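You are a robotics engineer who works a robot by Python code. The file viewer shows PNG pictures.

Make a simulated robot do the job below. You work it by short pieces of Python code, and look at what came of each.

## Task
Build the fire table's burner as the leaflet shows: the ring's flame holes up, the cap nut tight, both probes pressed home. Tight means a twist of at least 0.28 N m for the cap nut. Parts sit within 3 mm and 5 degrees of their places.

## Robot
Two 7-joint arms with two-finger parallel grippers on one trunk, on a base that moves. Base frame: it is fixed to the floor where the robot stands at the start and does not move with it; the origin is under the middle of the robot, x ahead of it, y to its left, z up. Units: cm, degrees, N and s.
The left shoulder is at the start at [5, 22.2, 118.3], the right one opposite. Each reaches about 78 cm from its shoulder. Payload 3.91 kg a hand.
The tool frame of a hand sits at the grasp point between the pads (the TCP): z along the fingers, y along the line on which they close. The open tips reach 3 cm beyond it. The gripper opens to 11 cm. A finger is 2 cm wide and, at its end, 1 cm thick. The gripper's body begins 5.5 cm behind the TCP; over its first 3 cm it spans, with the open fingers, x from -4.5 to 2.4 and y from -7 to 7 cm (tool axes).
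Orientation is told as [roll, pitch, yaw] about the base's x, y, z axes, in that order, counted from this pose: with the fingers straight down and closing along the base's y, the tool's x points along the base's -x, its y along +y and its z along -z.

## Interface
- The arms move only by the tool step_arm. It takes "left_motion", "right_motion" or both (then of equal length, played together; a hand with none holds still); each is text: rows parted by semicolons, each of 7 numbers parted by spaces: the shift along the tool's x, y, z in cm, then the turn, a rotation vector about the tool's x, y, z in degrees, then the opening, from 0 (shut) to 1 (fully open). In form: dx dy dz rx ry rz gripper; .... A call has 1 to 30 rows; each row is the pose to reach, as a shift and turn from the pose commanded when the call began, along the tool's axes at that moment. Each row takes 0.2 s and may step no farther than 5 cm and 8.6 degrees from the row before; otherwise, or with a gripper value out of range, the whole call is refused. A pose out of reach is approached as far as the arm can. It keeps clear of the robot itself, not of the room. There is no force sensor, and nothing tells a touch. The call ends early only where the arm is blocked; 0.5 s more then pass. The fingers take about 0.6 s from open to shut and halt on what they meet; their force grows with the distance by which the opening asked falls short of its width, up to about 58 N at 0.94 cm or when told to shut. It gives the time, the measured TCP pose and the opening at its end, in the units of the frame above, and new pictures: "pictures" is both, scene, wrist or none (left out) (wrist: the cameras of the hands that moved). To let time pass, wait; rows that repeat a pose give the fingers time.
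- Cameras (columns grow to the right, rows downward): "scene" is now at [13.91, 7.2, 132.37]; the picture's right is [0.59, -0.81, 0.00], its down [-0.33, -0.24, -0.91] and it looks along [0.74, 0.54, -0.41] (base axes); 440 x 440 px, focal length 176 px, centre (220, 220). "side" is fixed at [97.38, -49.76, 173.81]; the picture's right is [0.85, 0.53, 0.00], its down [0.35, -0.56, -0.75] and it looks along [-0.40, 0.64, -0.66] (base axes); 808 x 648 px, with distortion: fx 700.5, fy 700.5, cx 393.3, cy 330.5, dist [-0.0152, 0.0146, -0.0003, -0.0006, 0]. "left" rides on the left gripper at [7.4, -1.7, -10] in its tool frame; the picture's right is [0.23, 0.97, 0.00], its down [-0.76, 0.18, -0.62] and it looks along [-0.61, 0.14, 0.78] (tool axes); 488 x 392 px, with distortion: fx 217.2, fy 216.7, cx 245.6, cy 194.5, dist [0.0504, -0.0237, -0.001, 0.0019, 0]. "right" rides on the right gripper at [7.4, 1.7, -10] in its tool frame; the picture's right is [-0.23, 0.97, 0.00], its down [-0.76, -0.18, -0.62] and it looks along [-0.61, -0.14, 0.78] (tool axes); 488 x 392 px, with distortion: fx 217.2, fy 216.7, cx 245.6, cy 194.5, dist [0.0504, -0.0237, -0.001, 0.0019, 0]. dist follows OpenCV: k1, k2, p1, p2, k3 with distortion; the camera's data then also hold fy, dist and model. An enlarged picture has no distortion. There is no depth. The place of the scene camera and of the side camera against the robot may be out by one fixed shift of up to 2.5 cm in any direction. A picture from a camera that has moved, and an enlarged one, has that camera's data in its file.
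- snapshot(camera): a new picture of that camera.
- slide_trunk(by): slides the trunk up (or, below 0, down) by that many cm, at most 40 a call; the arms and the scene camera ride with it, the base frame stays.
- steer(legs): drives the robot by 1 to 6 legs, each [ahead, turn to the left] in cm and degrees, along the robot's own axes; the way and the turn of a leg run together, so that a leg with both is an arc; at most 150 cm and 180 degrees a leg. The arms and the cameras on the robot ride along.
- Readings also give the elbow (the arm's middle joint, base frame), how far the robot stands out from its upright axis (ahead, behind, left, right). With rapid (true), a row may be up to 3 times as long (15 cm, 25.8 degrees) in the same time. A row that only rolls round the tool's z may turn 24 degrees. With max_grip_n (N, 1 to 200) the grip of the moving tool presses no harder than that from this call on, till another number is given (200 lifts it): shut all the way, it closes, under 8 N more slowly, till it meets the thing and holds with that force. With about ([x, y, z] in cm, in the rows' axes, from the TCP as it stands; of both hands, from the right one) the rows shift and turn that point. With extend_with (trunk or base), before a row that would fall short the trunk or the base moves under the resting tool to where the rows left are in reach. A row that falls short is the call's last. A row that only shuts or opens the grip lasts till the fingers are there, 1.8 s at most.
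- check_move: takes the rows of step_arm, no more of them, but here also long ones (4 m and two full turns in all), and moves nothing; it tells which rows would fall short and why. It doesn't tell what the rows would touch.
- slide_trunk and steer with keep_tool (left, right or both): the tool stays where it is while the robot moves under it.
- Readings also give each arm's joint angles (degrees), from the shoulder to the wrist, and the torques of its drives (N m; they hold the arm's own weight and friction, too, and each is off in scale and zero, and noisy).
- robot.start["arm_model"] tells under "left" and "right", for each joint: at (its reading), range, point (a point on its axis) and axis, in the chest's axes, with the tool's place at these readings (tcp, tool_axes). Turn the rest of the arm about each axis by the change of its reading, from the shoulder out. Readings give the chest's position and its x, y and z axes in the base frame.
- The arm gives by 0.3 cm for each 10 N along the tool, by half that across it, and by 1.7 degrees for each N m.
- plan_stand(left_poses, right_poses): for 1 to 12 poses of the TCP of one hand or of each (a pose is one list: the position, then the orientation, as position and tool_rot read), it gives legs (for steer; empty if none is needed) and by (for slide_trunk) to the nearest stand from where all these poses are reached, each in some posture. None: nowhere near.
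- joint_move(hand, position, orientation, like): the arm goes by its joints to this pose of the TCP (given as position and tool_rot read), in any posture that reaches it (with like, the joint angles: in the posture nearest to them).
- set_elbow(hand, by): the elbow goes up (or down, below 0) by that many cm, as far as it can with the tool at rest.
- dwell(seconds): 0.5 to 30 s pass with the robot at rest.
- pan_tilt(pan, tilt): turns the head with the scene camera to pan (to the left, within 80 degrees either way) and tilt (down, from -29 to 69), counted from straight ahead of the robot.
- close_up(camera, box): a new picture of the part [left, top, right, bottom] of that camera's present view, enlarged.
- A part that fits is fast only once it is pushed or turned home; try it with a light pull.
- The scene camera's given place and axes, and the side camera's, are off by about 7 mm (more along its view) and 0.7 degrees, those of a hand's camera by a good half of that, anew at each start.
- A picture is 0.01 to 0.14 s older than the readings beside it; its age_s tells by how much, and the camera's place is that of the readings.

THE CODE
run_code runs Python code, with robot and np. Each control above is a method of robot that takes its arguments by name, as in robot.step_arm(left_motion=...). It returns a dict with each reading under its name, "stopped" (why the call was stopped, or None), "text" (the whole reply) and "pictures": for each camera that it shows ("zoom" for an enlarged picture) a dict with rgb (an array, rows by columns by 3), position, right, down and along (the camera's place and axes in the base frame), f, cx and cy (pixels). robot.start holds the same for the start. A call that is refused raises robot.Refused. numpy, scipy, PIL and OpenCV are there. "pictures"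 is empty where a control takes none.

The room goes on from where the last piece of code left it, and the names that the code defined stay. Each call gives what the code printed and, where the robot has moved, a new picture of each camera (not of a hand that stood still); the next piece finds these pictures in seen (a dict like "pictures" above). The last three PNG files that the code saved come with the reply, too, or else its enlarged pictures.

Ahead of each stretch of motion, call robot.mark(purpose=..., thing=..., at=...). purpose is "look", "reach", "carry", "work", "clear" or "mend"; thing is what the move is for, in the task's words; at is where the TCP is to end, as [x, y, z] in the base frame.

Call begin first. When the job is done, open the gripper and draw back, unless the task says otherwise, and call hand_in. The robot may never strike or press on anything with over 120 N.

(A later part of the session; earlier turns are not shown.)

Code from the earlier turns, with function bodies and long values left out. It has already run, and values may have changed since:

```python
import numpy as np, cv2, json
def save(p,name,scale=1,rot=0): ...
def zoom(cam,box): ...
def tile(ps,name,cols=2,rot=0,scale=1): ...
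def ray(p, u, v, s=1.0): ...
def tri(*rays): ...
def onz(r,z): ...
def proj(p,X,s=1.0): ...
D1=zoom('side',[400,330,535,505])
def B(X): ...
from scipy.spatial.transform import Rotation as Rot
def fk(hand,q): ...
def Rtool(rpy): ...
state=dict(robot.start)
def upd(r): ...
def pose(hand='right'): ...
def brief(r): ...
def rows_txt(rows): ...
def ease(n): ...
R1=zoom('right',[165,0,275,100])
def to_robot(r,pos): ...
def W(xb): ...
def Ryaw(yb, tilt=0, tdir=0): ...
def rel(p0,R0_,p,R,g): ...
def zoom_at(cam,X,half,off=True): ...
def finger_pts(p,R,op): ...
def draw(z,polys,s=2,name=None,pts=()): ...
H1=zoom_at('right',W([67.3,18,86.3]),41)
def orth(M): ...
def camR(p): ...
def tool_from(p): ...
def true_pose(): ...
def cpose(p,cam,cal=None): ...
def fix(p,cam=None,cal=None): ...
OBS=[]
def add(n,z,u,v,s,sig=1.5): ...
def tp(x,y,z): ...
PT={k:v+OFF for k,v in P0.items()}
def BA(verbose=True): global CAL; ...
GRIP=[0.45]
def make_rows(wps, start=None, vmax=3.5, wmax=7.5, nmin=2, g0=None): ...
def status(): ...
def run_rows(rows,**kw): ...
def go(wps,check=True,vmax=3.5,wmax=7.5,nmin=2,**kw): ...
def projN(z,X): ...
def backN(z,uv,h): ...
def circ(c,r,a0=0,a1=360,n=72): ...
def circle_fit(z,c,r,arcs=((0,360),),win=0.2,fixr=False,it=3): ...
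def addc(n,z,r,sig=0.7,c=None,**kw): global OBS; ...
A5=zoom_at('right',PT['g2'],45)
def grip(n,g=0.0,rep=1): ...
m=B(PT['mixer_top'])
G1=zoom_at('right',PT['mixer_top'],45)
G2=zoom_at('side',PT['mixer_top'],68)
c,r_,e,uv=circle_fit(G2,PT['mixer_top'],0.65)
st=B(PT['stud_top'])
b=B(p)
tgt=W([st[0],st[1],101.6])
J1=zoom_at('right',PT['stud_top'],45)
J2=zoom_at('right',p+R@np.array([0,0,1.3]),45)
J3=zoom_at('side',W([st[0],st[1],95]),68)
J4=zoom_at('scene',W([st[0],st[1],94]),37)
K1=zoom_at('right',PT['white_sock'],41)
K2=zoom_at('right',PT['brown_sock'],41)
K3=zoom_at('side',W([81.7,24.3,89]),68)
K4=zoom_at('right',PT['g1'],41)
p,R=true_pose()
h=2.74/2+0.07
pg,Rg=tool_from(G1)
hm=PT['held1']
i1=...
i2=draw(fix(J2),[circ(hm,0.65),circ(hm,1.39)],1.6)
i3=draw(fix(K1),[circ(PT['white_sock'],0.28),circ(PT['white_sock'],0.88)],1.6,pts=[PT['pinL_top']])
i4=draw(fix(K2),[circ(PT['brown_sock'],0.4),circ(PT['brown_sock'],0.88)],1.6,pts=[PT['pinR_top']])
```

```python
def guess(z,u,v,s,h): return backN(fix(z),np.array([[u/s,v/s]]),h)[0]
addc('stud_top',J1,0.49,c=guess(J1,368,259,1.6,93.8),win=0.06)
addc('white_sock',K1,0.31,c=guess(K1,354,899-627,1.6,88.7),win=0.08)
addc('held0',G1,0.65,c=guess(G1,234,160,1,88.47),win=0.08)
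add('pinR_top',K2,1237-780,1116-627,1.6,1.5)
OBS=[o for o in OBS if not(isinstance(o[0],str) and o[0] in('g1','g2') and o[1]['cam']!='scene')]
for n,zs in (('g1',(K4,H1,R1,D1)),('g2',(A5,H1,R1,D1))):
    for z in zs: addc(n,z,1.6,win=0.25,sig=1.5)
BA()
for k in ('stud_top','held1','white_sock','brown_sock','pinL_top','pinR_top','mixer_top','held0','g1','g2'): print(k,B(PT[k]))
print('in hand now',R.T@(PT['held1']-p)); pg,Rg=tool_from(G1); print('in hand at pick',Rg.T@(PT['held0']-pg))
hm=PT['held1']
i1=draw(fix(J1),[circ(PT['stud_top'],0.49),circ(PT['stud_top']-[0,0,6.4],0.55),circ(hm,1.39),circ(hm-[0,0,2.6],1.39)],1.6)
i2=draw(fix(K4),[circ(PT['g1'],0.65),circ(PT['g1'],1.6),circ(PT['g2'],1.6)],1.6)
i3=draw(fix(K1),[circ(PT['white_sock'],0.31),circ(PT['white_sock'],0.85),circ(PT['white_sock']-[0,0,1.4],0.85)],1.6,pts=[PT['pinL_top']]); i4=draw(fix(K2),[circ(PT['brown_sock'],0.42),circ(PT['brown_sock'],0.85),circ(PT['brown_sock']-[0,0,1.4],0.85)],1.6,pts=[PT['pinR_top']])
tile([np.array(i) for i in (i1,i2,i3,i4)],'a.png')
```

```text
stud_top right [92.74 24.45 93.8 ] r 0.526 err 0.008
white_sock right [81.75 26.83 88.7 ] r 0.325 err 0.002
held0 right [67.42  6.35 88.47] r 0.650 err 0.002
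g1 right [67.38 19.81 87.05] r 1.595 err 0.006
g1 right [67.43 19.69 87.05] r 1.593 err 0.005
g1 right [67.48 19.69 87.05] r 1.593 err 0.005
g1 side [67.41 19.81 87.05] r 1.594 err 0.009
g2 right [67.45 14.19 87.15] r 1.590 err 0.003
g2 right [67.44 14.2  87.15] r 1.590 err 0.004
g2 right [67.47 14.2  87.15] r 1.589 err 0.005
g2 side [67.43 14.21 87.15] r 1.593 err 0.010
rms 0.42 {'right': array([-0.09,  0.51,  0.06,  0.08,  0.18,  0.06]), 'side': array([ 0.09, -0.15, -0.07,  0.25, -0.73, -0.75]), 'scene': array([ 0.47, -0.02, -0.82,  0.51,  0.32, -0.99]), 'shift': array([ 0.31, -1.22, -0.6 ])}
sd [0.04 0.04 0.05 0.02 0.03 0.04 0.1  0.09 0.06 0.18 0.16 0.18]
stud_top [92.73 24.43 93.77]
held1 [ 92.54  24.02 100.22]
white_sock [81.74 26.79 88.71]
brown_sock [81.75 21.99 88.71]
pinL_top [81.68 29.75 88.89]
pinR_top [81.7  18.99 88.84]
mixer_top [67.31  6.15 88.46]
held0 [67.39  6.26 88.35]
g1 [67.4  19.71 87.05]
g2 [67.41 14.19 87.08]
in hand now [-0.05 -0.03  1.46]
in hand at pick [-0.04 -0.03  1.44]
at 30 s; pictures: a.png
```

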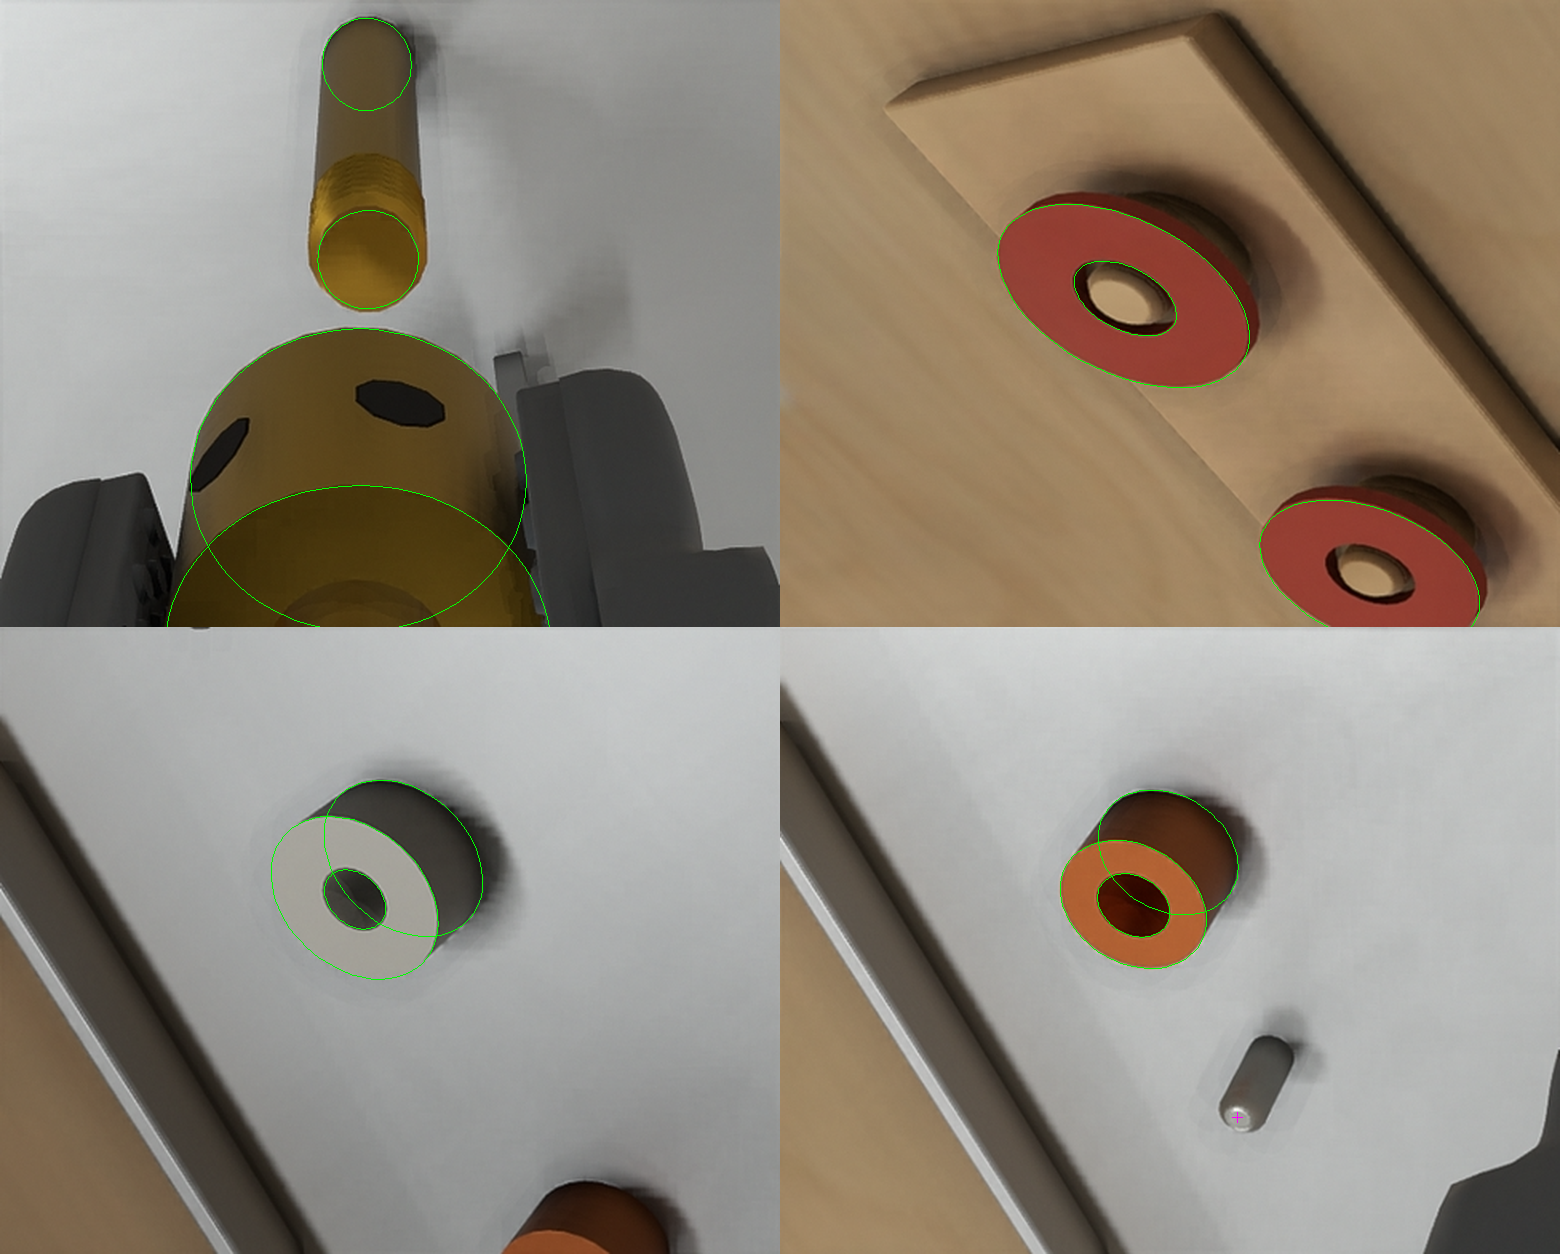

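```python
def tcp_for(Xb,local,R): return W(Xb)-R@np.array(local)
def part_at(local):
    p,R=true_pose(); return B(p+R@np.array(local))
ST=np.array([92.73,24.42]); FLOOR=87.31
Rg=tool_from(G1)[1]; loc=np.array([-0.045,-0.03,1.45])+Rg.T@np.array([0,0,-2.6])   # mixer's bottom centre
Rt=Ryaw(-90)
go([(tcp_for([*ST,96],loc,Rt),Rt,None),(tcp_for([*ST,94.1],loc,Rt),Rt,None)],vmax=1.2)
print(loc,part_at(loc))
```

```text
t 30.8 stop None tcp [92.77 24.41 97.97] rot [ -0.1    0.03 -90.25] read [92.94 24.42 97.91] open 2.74 
  q [90.7, 14.4, -100.2, 32.8, -81.1, 85.3, -69.7] tq [12.3, 0.93, 4.46, -0.67, -0.03, -0.24, 0.05] elbow [ 65.31  16.33 119.07] chest [ 29.98  42.89 119.05]
[-0.04 -0.04  4.05] [92.72 24.37 93.92]
at 31 s; pictures: scene, right, side
```

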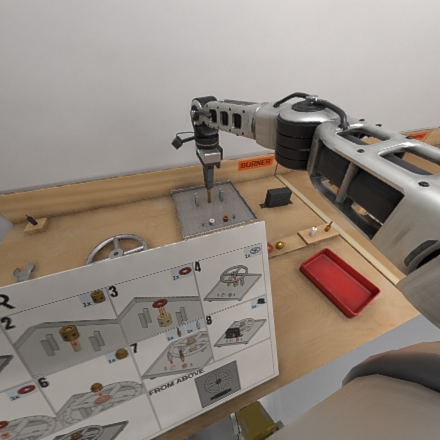

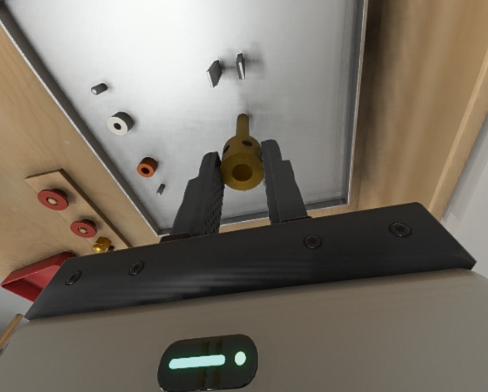

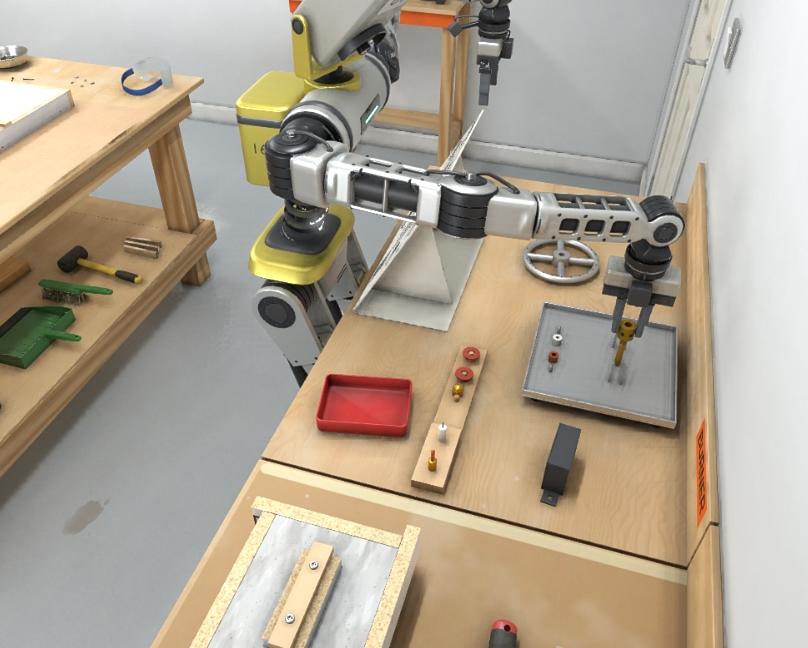

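```python
CMD=list(true_pose()); LOG=[]
def run_rows(rows,**kw):
    r=upd(robot.step_arm(right_motion=rows_txt(rows),**kw)); GRIP[0]=rows[-1][6]
    l=np.round(np.array(rows[-1],float),3); CMD[0]=CMD[0]+CMD[1]@l[:3]; CMD[1]=CMD[1]@Rot.from_rotvec(np.radians(l[3:6])).as_matrix()
    status(); p,R=true_pose(); e=np.r_[B(p-CMD[0]),B(np.degrees(Rot.from_matrix(R@CMD[1].T).as_rotvec()))]; LOG.append(e); print('  true-cmd',e)
    if r['stopped']: print(r['text'])
    return r
def grip(n,g=0.0,rep=1): return run_rows(np.array([[0,0,0,0,0,0,g]]*rep,float),max_grip_n=n)
go([(tcp_for([*ST,93.0],loc,Rt),Rt,None),(tcp_for([*ST,FLOOR+0.08],loc,Rt),Rt,None)],vmax=0.8)
print(part_at(loc))
J3=zoom_at('side',W([*ST,90]),68); p,R=true_pose(); J2=zoom_at('right',p+R@np.array([0,0,2.3]),50)
c=W([*ST,FLOOR])
tile([np.array(draw(fix(z),[circ(c,1.39),circ(c+[0,0,2.6],1.39)],s)) for z,s in ((J3,1),(J2,1.6))],'a.png')
```

```text
t 32.9 stop None tcp [92.79 24.55 91.58] rot [ -0.06   0.07 -90.02] read [92.67 24.64 91.5 ] open 2.74 
  q [84.1, 12.1, -100.6, 28.1, -82.2, 79.3, -71.8] tq [12.05, -0.25, 4.12, -0.68, -0.02, -0.25, -0.01] elbow [ 65.23  17.92 115.33] chest [ 29.98  42.89 119.05]
  true-cmd [ 0.01  0.09  0.14  0.07  0.06 -0.02]
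[92.74 24.52 87.53]
at 33 s; pictures: scene, right, side, a.png
```

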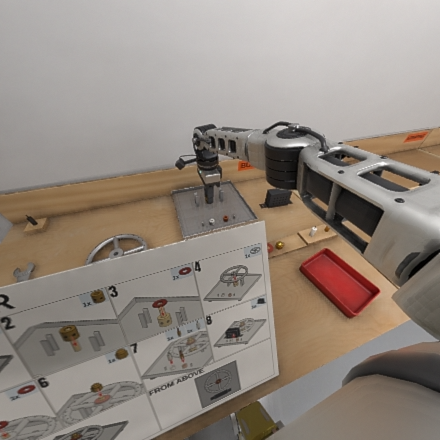

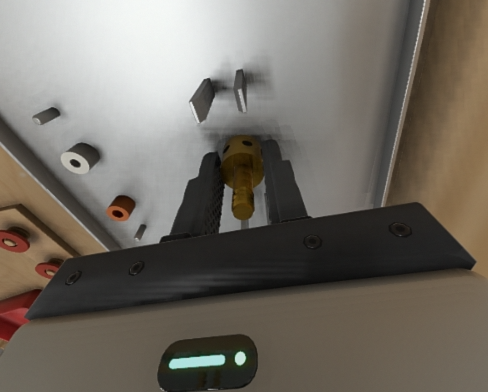

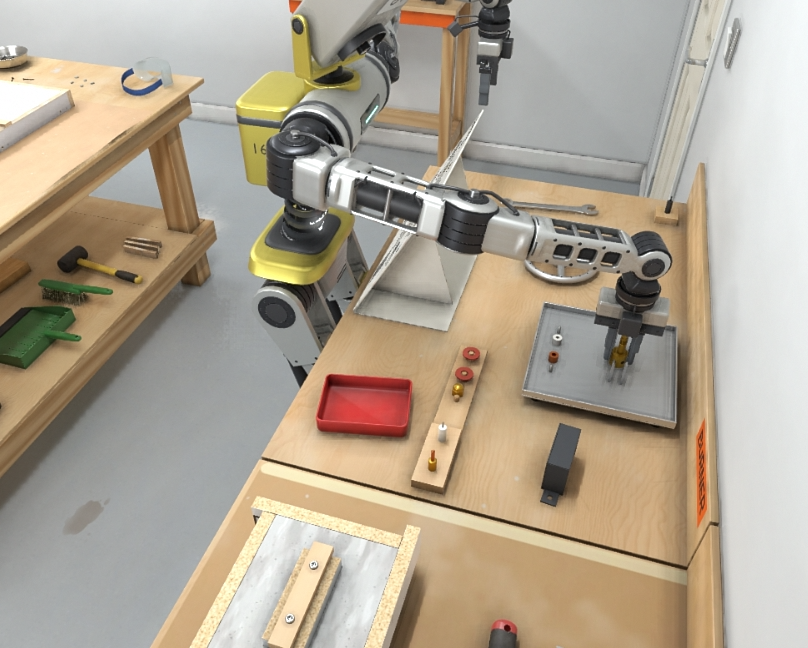

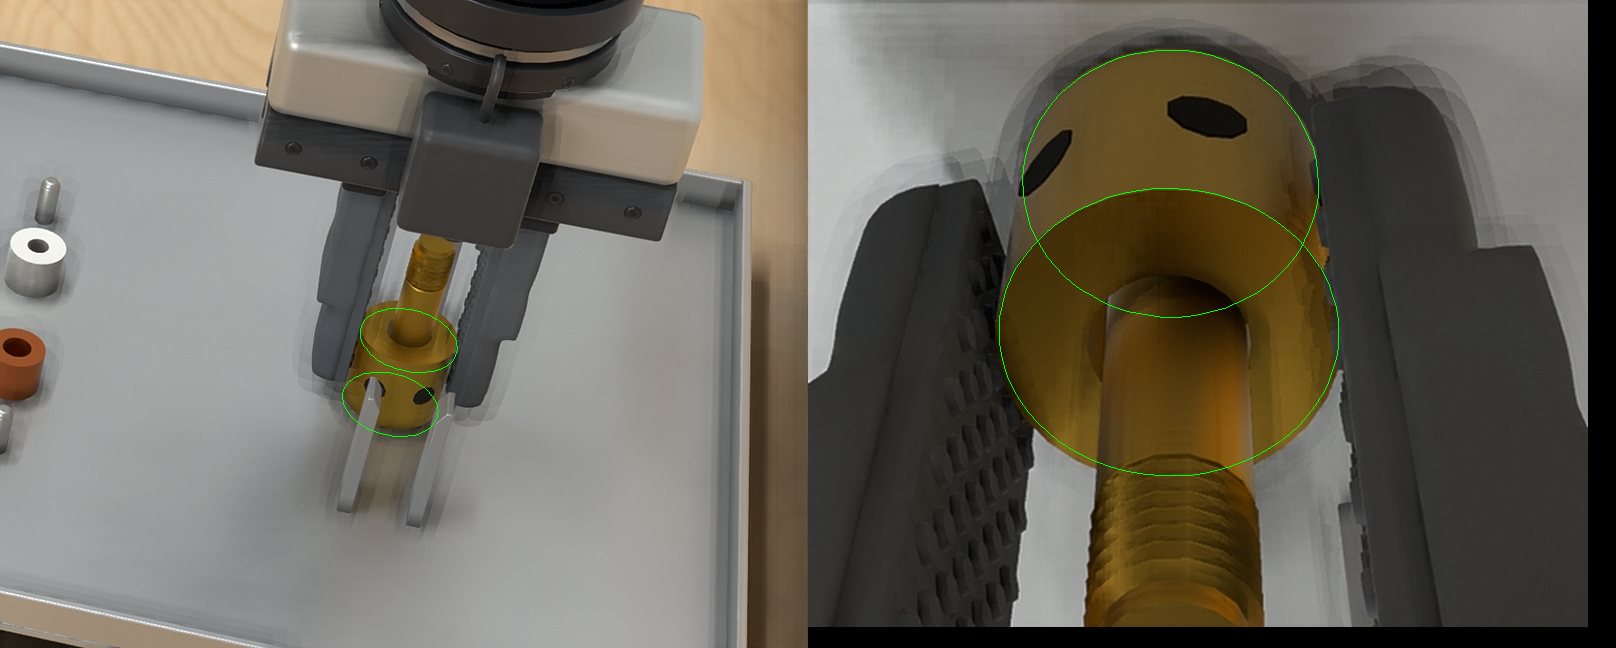

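```python
run_rows(np.array([[0,0,0.18,0,0,0,0],[0,0,0.18,0,0,0,0]],float))
robot.mark(purpose='clear',thing='air mixer',at=list(W([*ST,98.5])))
grip(22,4.3/11)
g=B(PT['g1']); tgt=W([g[0],g[1],89.45])
robot.mark(purpose='reach',thing='first gasket',at=list(tgt))
b=B(true_pose()[0])
go([(W([b[0],b[1],97.6]),Rt,None),(W([87,23,99.5]),Rt,None),(W([72,20.3,97]),Rt,None),(W([g[0],g[1],92.5]),Rt,None),(tgt,Rt,None)],vmax=2.6)
p,R=true_pose()
G1=zoom_at('right',PT['g1'],55); G2=zoom_at('side',PT['g1'],68); G3=zoom_at('side',W([*ST,90]),68)
c=W([*ST,FLOOR])
tile([np.array(draw(fix(G1),[circ(PT['g1'],1.6),circ(PT['g1']-[0,0,0.3],1.6)],1.6)),np.array(draw(fix(G2),[circ(PT['g1'],1.6),circ(PT['g1']-[0,0,0.3],1.6)],1)),np.array(draw(fix(G3),[circ(c,1.39),circ(c+[0,0,2.6],1.39)],1,pts=[PT['stud_top']]))],'a.png')
```

```text
t 33.4 stop None tcp [92.79 24.46 91.37] rot [ -0.06   0.19 -89.99] read [92.74 24.68 91.21] open 2.74 
  q [83.9, 11.9, -100.6, 27.8, -82.2, 79.2, -72.0] tq [11.83, -0.59, 4.13, -0.86, 0.03, -0.23, 0.0] elbow [ 65.13  18.   115.75] chest [ 29.97  42.89 119.05]
  true-cmd [ 0.02 -0.    0.11  0.19  0.06  0.01]
t 34.0 stop None tcp [92.79 24.46 91.37] rot [ -0.04   0.2  -89.99] read [92.75 24.69 91.21] open 4.34 
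  q [83.9, 11.9, -100.6, 27.7, -82.1, 79.2, -72.1] tq [11.72, -0.5, 4.18, -0.64, -0.01, -0.15, -0.05] elbow [ 65.13  18.   115.75] chest [ 29.96  42.89 119.05]
  true-cmd [0.02 0.   0.11 0.2  0.04 0.01]
t 37.7 stop None tcp [67.4  19.99 89.78] rot [ -0.11  -0.37 -90.02] read [67.35 19.93 89.63] open 4.34 
  q [92.0, 59.2, -113.2, 118.8, -99.9, 71.1, -26.6] tq [6.51, 0.54, 7.07, 0.52, -0.12, -0.22, -0.04] elbow [ 53.4   -2.83 118.42] chest [ 29.83  42.9  118.71]
  true-cmd [ 0.02  0.29  0.44 -0.17  0.16 -0.  ]
at 38 s; pictures: scene, right, side, a.png
```

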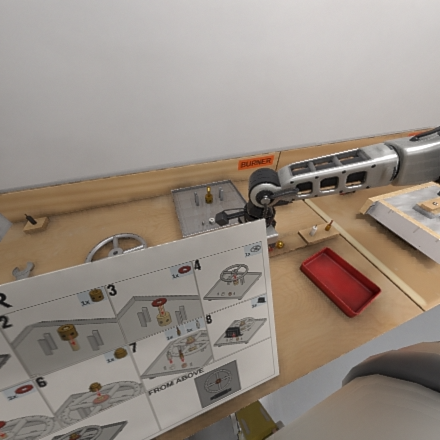

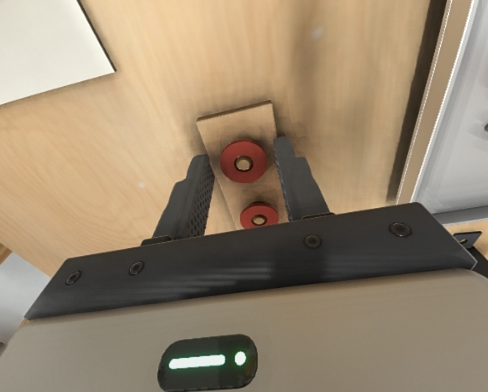

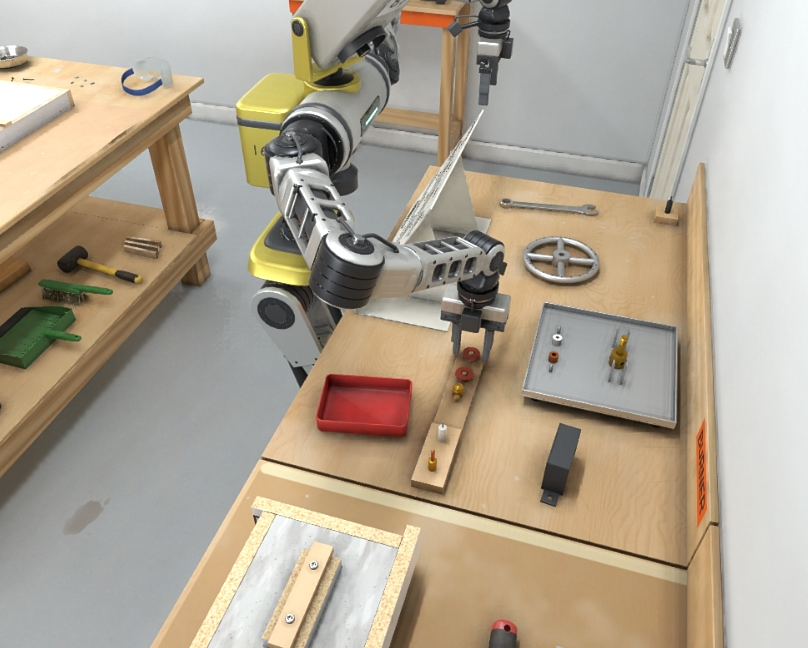

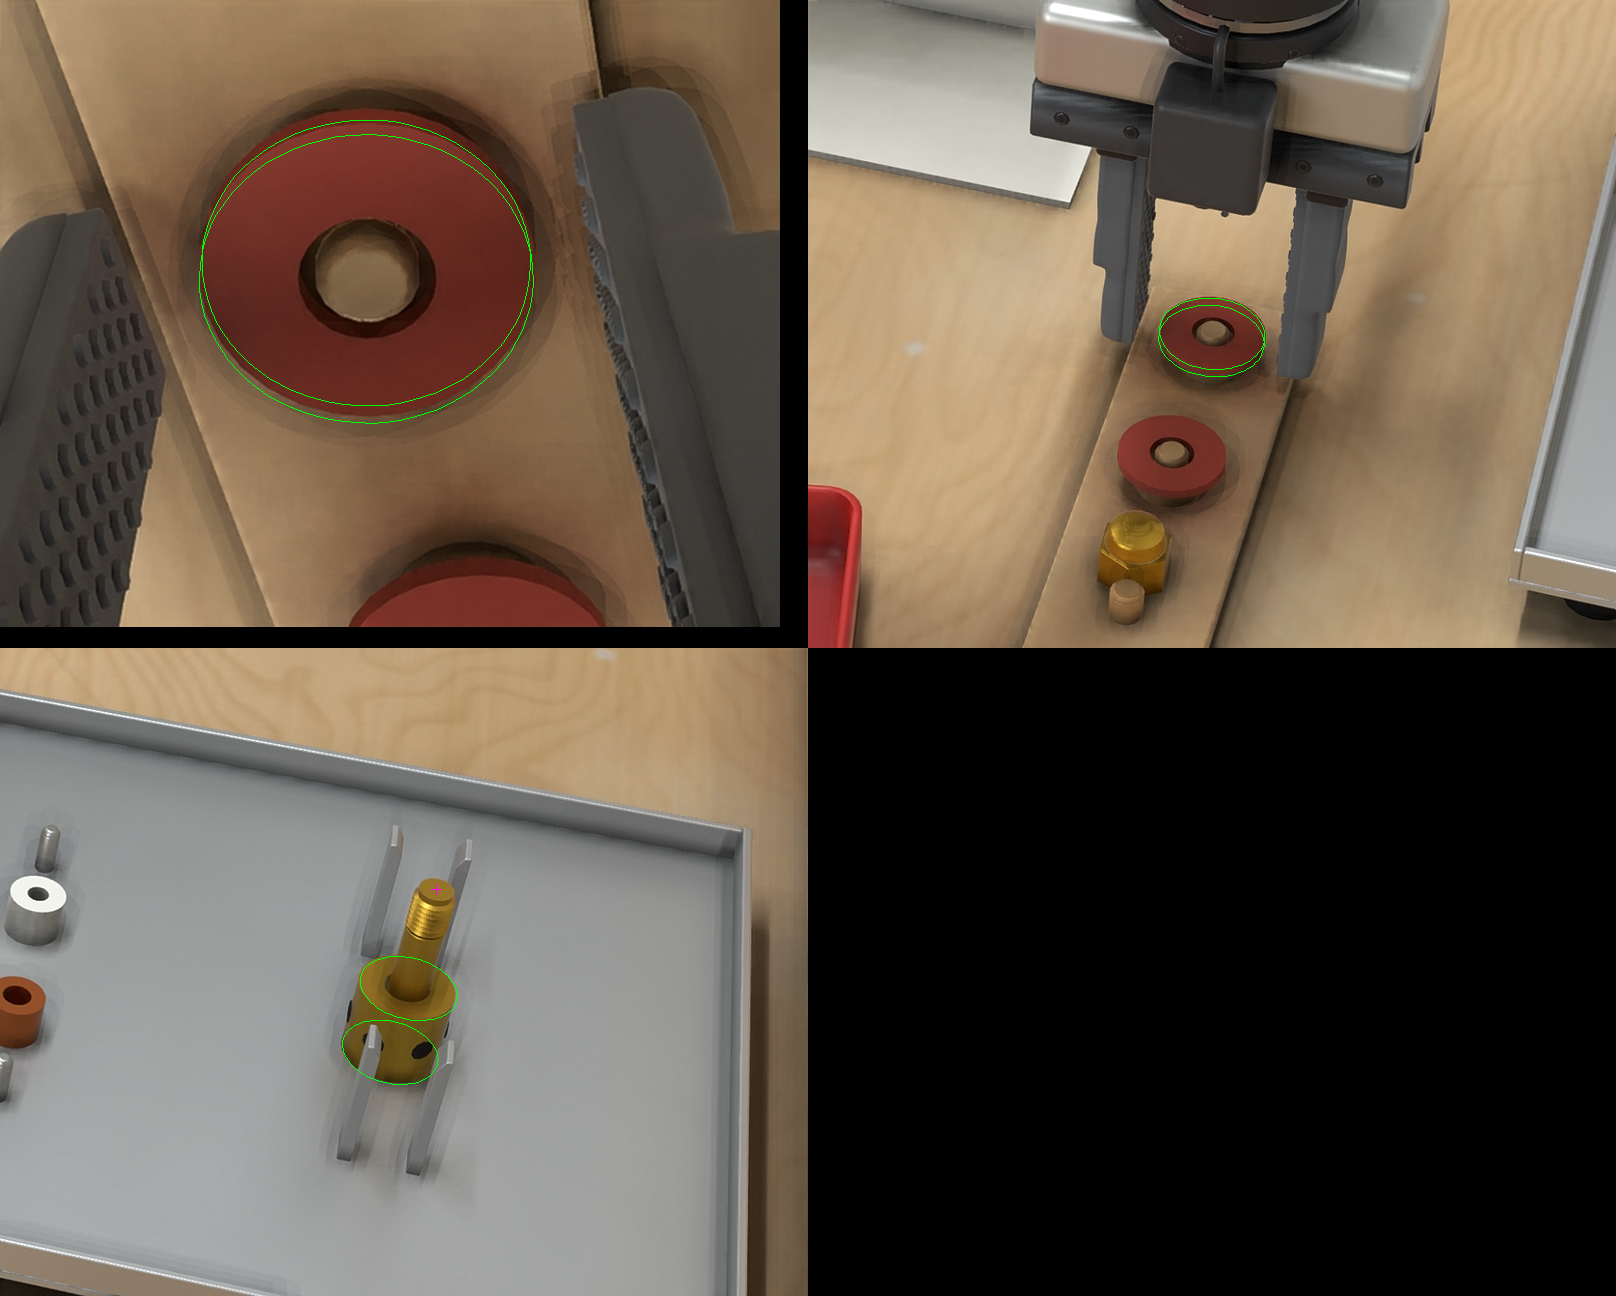

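```python
r=robot.snapshot(camera='right'); print(r['text'],r['pictures']['right']['age_s']); p,R=true_pose(); print(B(p),B(p-CMD[0]))
G1=zoom_at('right',PT['g1'],55); G2=zoom_at('side',PT['g1'],68)
for z in (G1,G2):
    c,r_,e,uv=circle_fit(z,PT['g1'],0.65,win=0.15); print(B(c),r_,e)
    c,r_,e,uv=circle_fit(z,PT['g1'],1.6,win=0.15,arcs=((180,360),) if z is G1 else ((0,180),)); print(B(c),r_,e)
```

```text
taken 0.021
[67.4  19.99 89.78] [0.02 0.29 0.44]
[67.43 19.8  87.05] 0.6598999073828239 0.002289890838211406
[67.44 19.8  87.05] 1.6073948286712174 0.0023796039426045024
[67.5  19.73 87.05] 0.5611681241285027 0.014791818289307979
[67.42 19.78 87.05] 1.592731842031732 0.0046272205364602526
at 38 s; pictures: 181_zoom.png, 183_zoom.png
```

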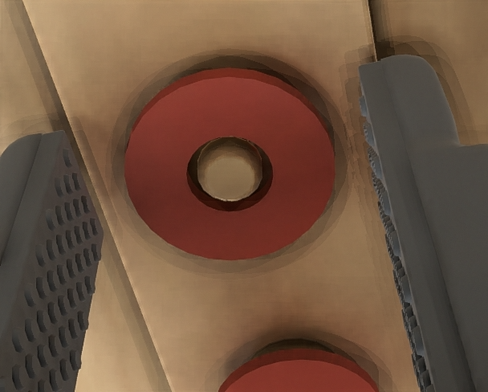

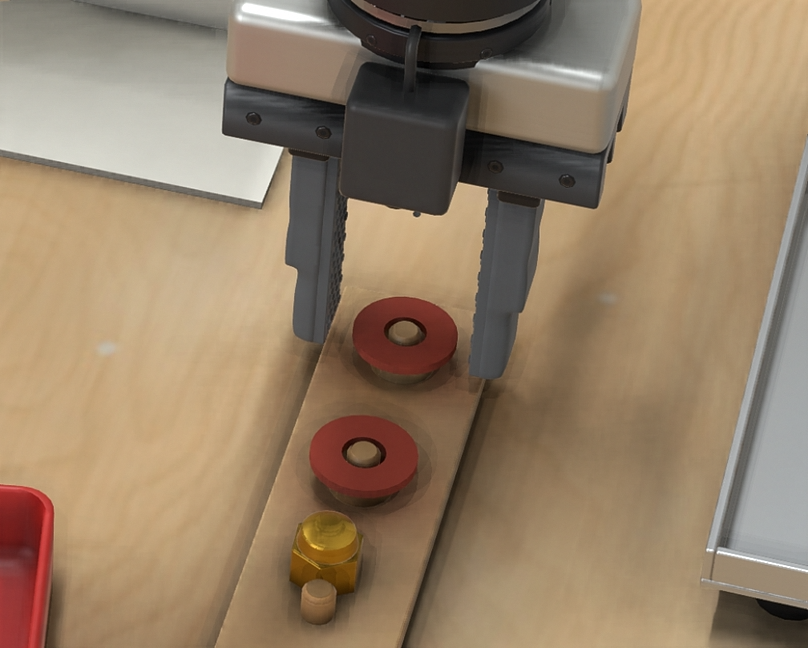

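```python
p,R=true_pose(); d=R.T@(W([67.43,19.83,89.55])-p)
run_rows(np.array([[*d,0,0,0,3.9/11],[*d,0,0,0,3.7/11]]))
grip(12)
p,R=true_pose()
G1=zoom_at('right',PT['g1'],55); G2=zoom_at('side',PT['g1'],68)
def fit2(z1,z2,c,r1,r2=None,k1={},k2={}):
    a=circle_fit(z1,c,r1,**k1); b=circle_fit(z2,c,r2 or r1,**k2)
    X,e=tri(ray(fix(z1),*a[3]),ray(fix(z2),*b[3])); print('fit',B(X),'r',round(a[1],3),round(b[1],3),'err',round(a[2],3),round(b[2],3),np.round(e,3)); return X
X=fit2(G1,G2,W([67.43,19.79,87.05]),0.65,1.6,dict(win=0.15),dict(win=0.15,arcs=((30,150),)))
print(R.T@(X-p))
tile([np.array(draw(fix(G1),[circ(X,1.6),circ(X-[0,0,0.3],1.6)],1.6)),np.array(draw(fix(G2),[circ(X,1.6),circ(X-[0,0,0.3],1.6)],1))],'a.png')
```

```text
t 38.2 stop None tcp [67.45 19.78 89.53] rot [ -0.06  -0.43 -89.95] read [67.48 19.82 89.35] open 3.74 
  q [91.7, 59.3, -113.3, 118.4, -100.1, 70.8, -27.1] tq [6.35, 0.64, 6.78, 0.29, -0.08, -0.24, -0.11] elbow [ 53.4   -3.1  118.09] chest [ 29.84  42.9  118.71]
  true-cmd [ 0.04  0.24  0.42 -0.23  0.1   0.06]
t 38.9 stop None tcp [67.49 19.73 89.55] rot [ -0.12  -0.39 -89.93] read [67.47 19.78 89.43] open 3.08 
  q [91.8, 59.4, -113.3, 118.5, -100.0, 70.9, -27.1] tq [7.3, 0.75, 7.36, 0.69, 0.09, -0.14, -0.05] elbow [ 53.51  -3.14 118.3 ] chest [ 29.83  42.9  118.71]
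  true-cmd [ 0.08  0.19  0.44 -0.19  0.16  0.08]
fit [67.45 19.77 87.17] r 0.664 1.586 err 0.002 0.005 [0.01 0.01]
[ 0.06 -0.04  2.38]
at 39 s; pictures: scene, right, side, a.png
```

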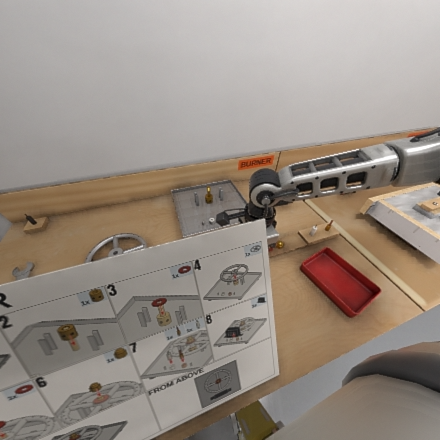

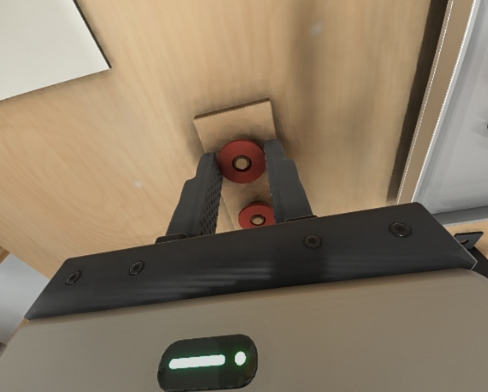

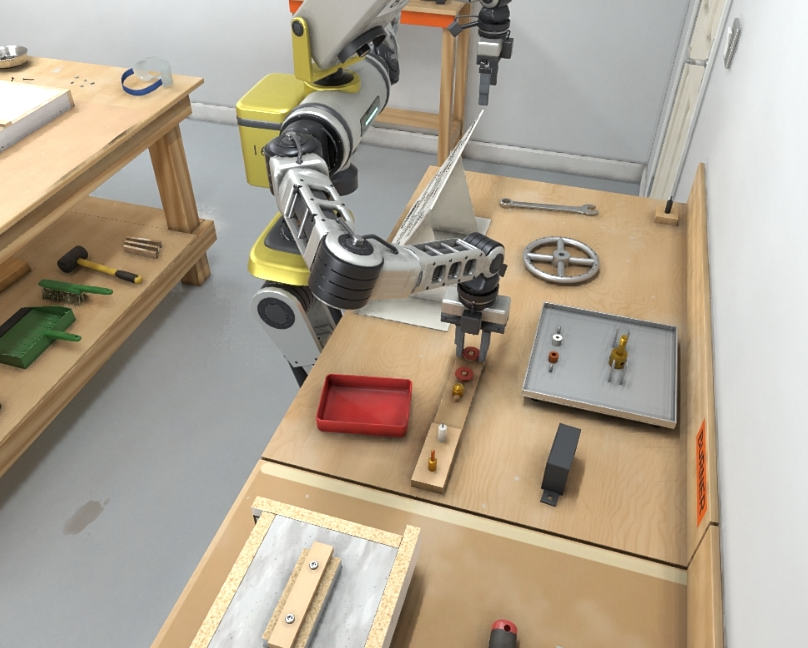

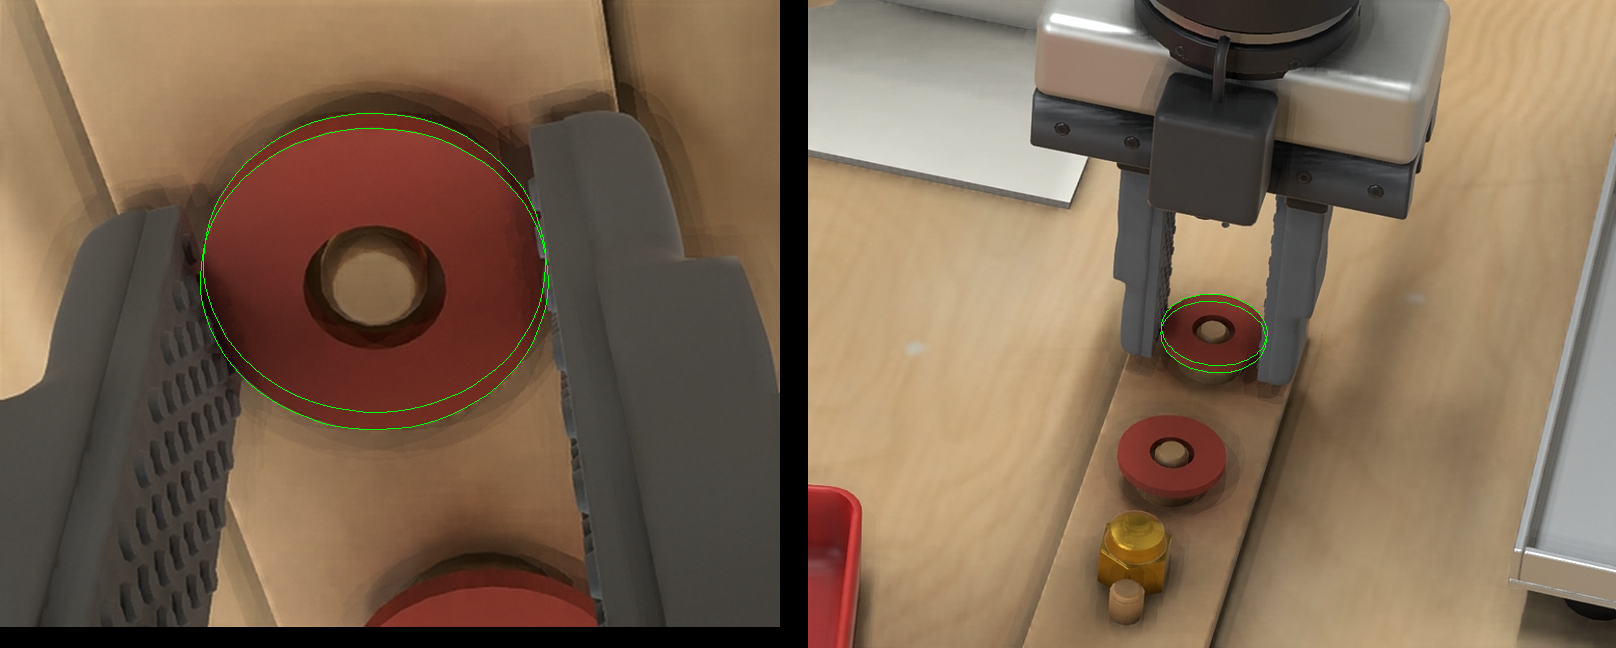

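```python
def cur_bias():
    p,R=true_pose(); return np.r_[B(p-CMD[0]),B(np.degrees(Rot.from_matrix(R@CMD[1].T).as_rotvec()))]
def go(wps,check=True,vmax=3.5,wmax=7.5,nmin=2,dry=False,**kw):
    b0=cur_bias(); w2=[]
    for w in wps:
        b=np.array(w[3],float) if len(w)>3 else b0
        w2.append((np.array(w[0])-W(b[:3]),Rot.from_rotvec(-np.radians(W(b[3:]))).as_matrix()@w[1],w[2]))
    rows=make_rows(w2,start=tuple(CMD),vmax=vmax,wmax=wmax,nmin=nmin)
    assert len(rows)<=30,len(rows)
    if check or dry:
        t=robot.check_move(right_motion=rows_txt(rows))['text']
        if dry: print(len(rows),t); return rows
        if 'every row is in reach' not in t: print(t); raise RuntimeError('reach')
    return run_rows(rows,**kw)
BS=np.array([0.01,0.03,0.05,0.1,0.03,0])
loc=R.T@(X-p)   # gasket top centre
b=B(p)
robot.mark(purpose='carry',thing='first gasket',at=list(tcp_for([*ST,90.25],loc,Rt)))
go([(W([b[0],b[1],92.5]),R,None),(W([76,21.5,97.8]),Rt,None,BS),(W([89,24,98.3]),Rt,None,BS),(tcp_for([*ST,94.8],loc,Rt),Rt,None,BS)],vmax=2.8)
p,R=true_pose(); c0=p+R@loc
G1=zoom_at('right',c0,55); G2=zoom_at('side',c0,68)
X=fit2(G1,G2,c0,0.65,0.65,dict(win=0.12),dict(win=0.12)); print(R.T@(X-p),loc)
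tile([np.array(draw(fix(z),[circ(X,1.6),circ(X,0.65),circ(PT['stud_top'],0.5)],s)) for z,s in ((G1,1.6),(G2,1))],'a.png')
```

```text
t 41.9 stop None tcp [92.78 24.65 97.27] rot [ -0.37  -0.21 -89.9 ] read [92.78 24.67 97.25] open 3.08 
  q [90.7, 14.2, -101.7, 33.0, -80.1, 84.7, -69.4] tq [11.92, 0.82, 4.46, -0.63, -0.11, -0.24, 0.11] elbow [ 65.14  16.61 118.67] chest [ 29.97  42.79 118.88]
  true-cmd [ 0.02  0.31  0.13 -0.11  0.4   0.1 ]
fit [92.68 24.73 94.92] r 0.658 0.653 err 0.003 0.009 [0.06 0.06]
[ 0.09 -0.09  2.35] [ 0.06 -0.04  2.38]
at 42 s; pictures: scene, right, side, a.png
```

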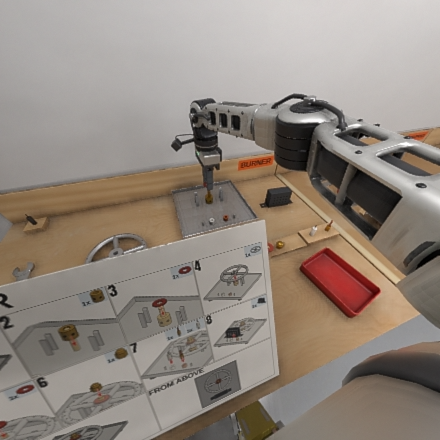

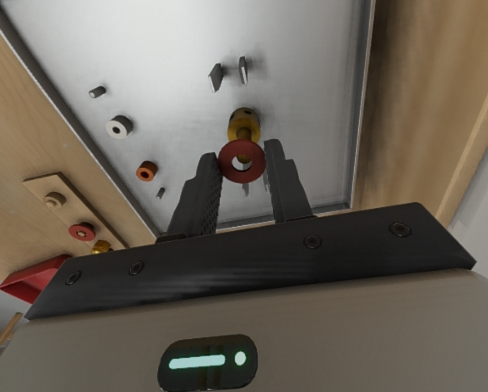

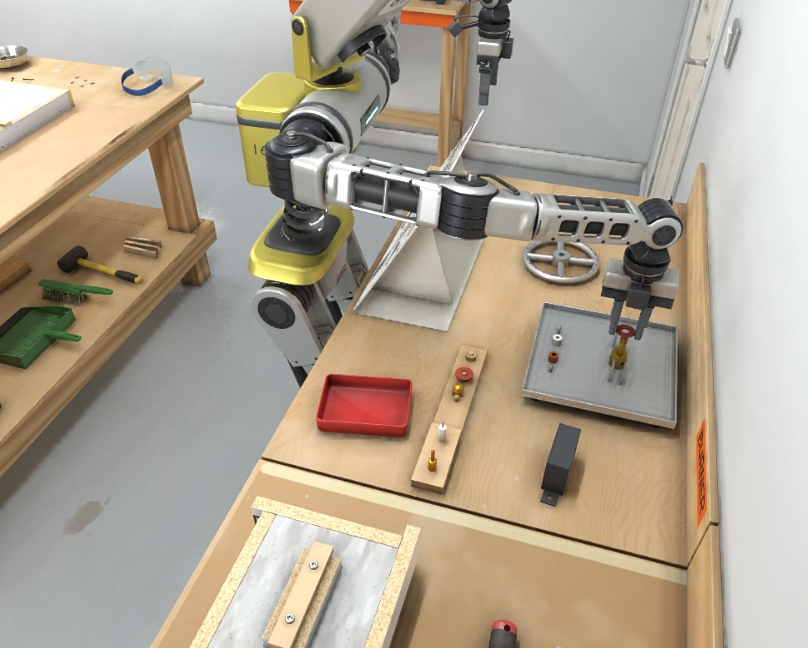

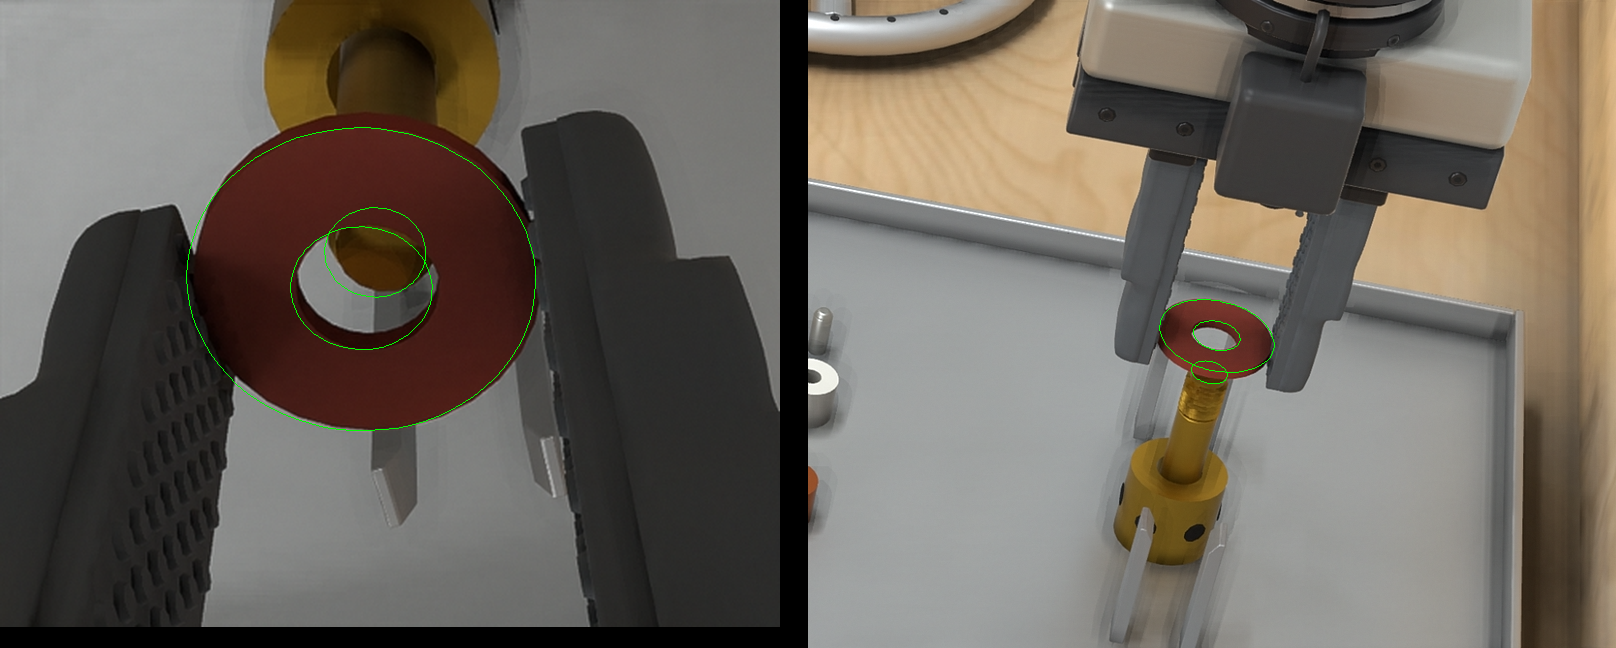

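```python
r=robot.snapshot(camera='right'); print(r['clock'] if 'clock' in r else r.keys(),r['pictures']['right']['age_s'],G1['age_s'],G2['age_s'])
p,R=true_pose(); print(B(p))
G1=zoom_at('right',c0,55); G2=zoom_at('side',c0,68)
X=fit2(G1,G2,c0,0.65,0.65,dict(win=0.12),dict(win=0.12)); print(R.T@(X-p))
def landmarks(cam='right',names=(('white_sock',0.325),('brown_sock',0.42))):
    out=[]
    for n,r_ in names:
        z=zoom_at(cam,PT[n],41 if cam=='right' else 68); c,rr,e,uv=circle_fit(z,PT[n],r_,win=0.22); print(' ',n,cam,B(c-PT[n]),round(rr,3),round(e,3)); out.append((n,z,uv))
    return out
landmarks(); landmarks('side')
tile([np.array(draw(fix(z),[circ(X,1.6),circ(X,0.65),circ(PT['stud_top'],0.5)],s)) for z,s in ((G1,1.6),(G2,1))],'a.png')
```

```text
dict_keys(['stopped', 'text', 'taken', 'pictures']) 0.026 0.026 0.037
[92.78 24.65 97.27]
fit [92.68 24.73 94.92] r 0.658 0.653 err 0.003 0.008 [0.06 0.06]
[ 0.09 -0.09  2.34]
  white_sock right [0.15 0.04 0.  ] 0.323 0.002
  brown_sock right [0.16 0.05 0.  ] 0.423 0.002
  white_sock side [ 0.   -0.01  0.  ] 0.318 0.005
  brown_sock side [-0.   -0.01  0.  ] 0.417 0.004
at 42 s; pictures: a.png
```

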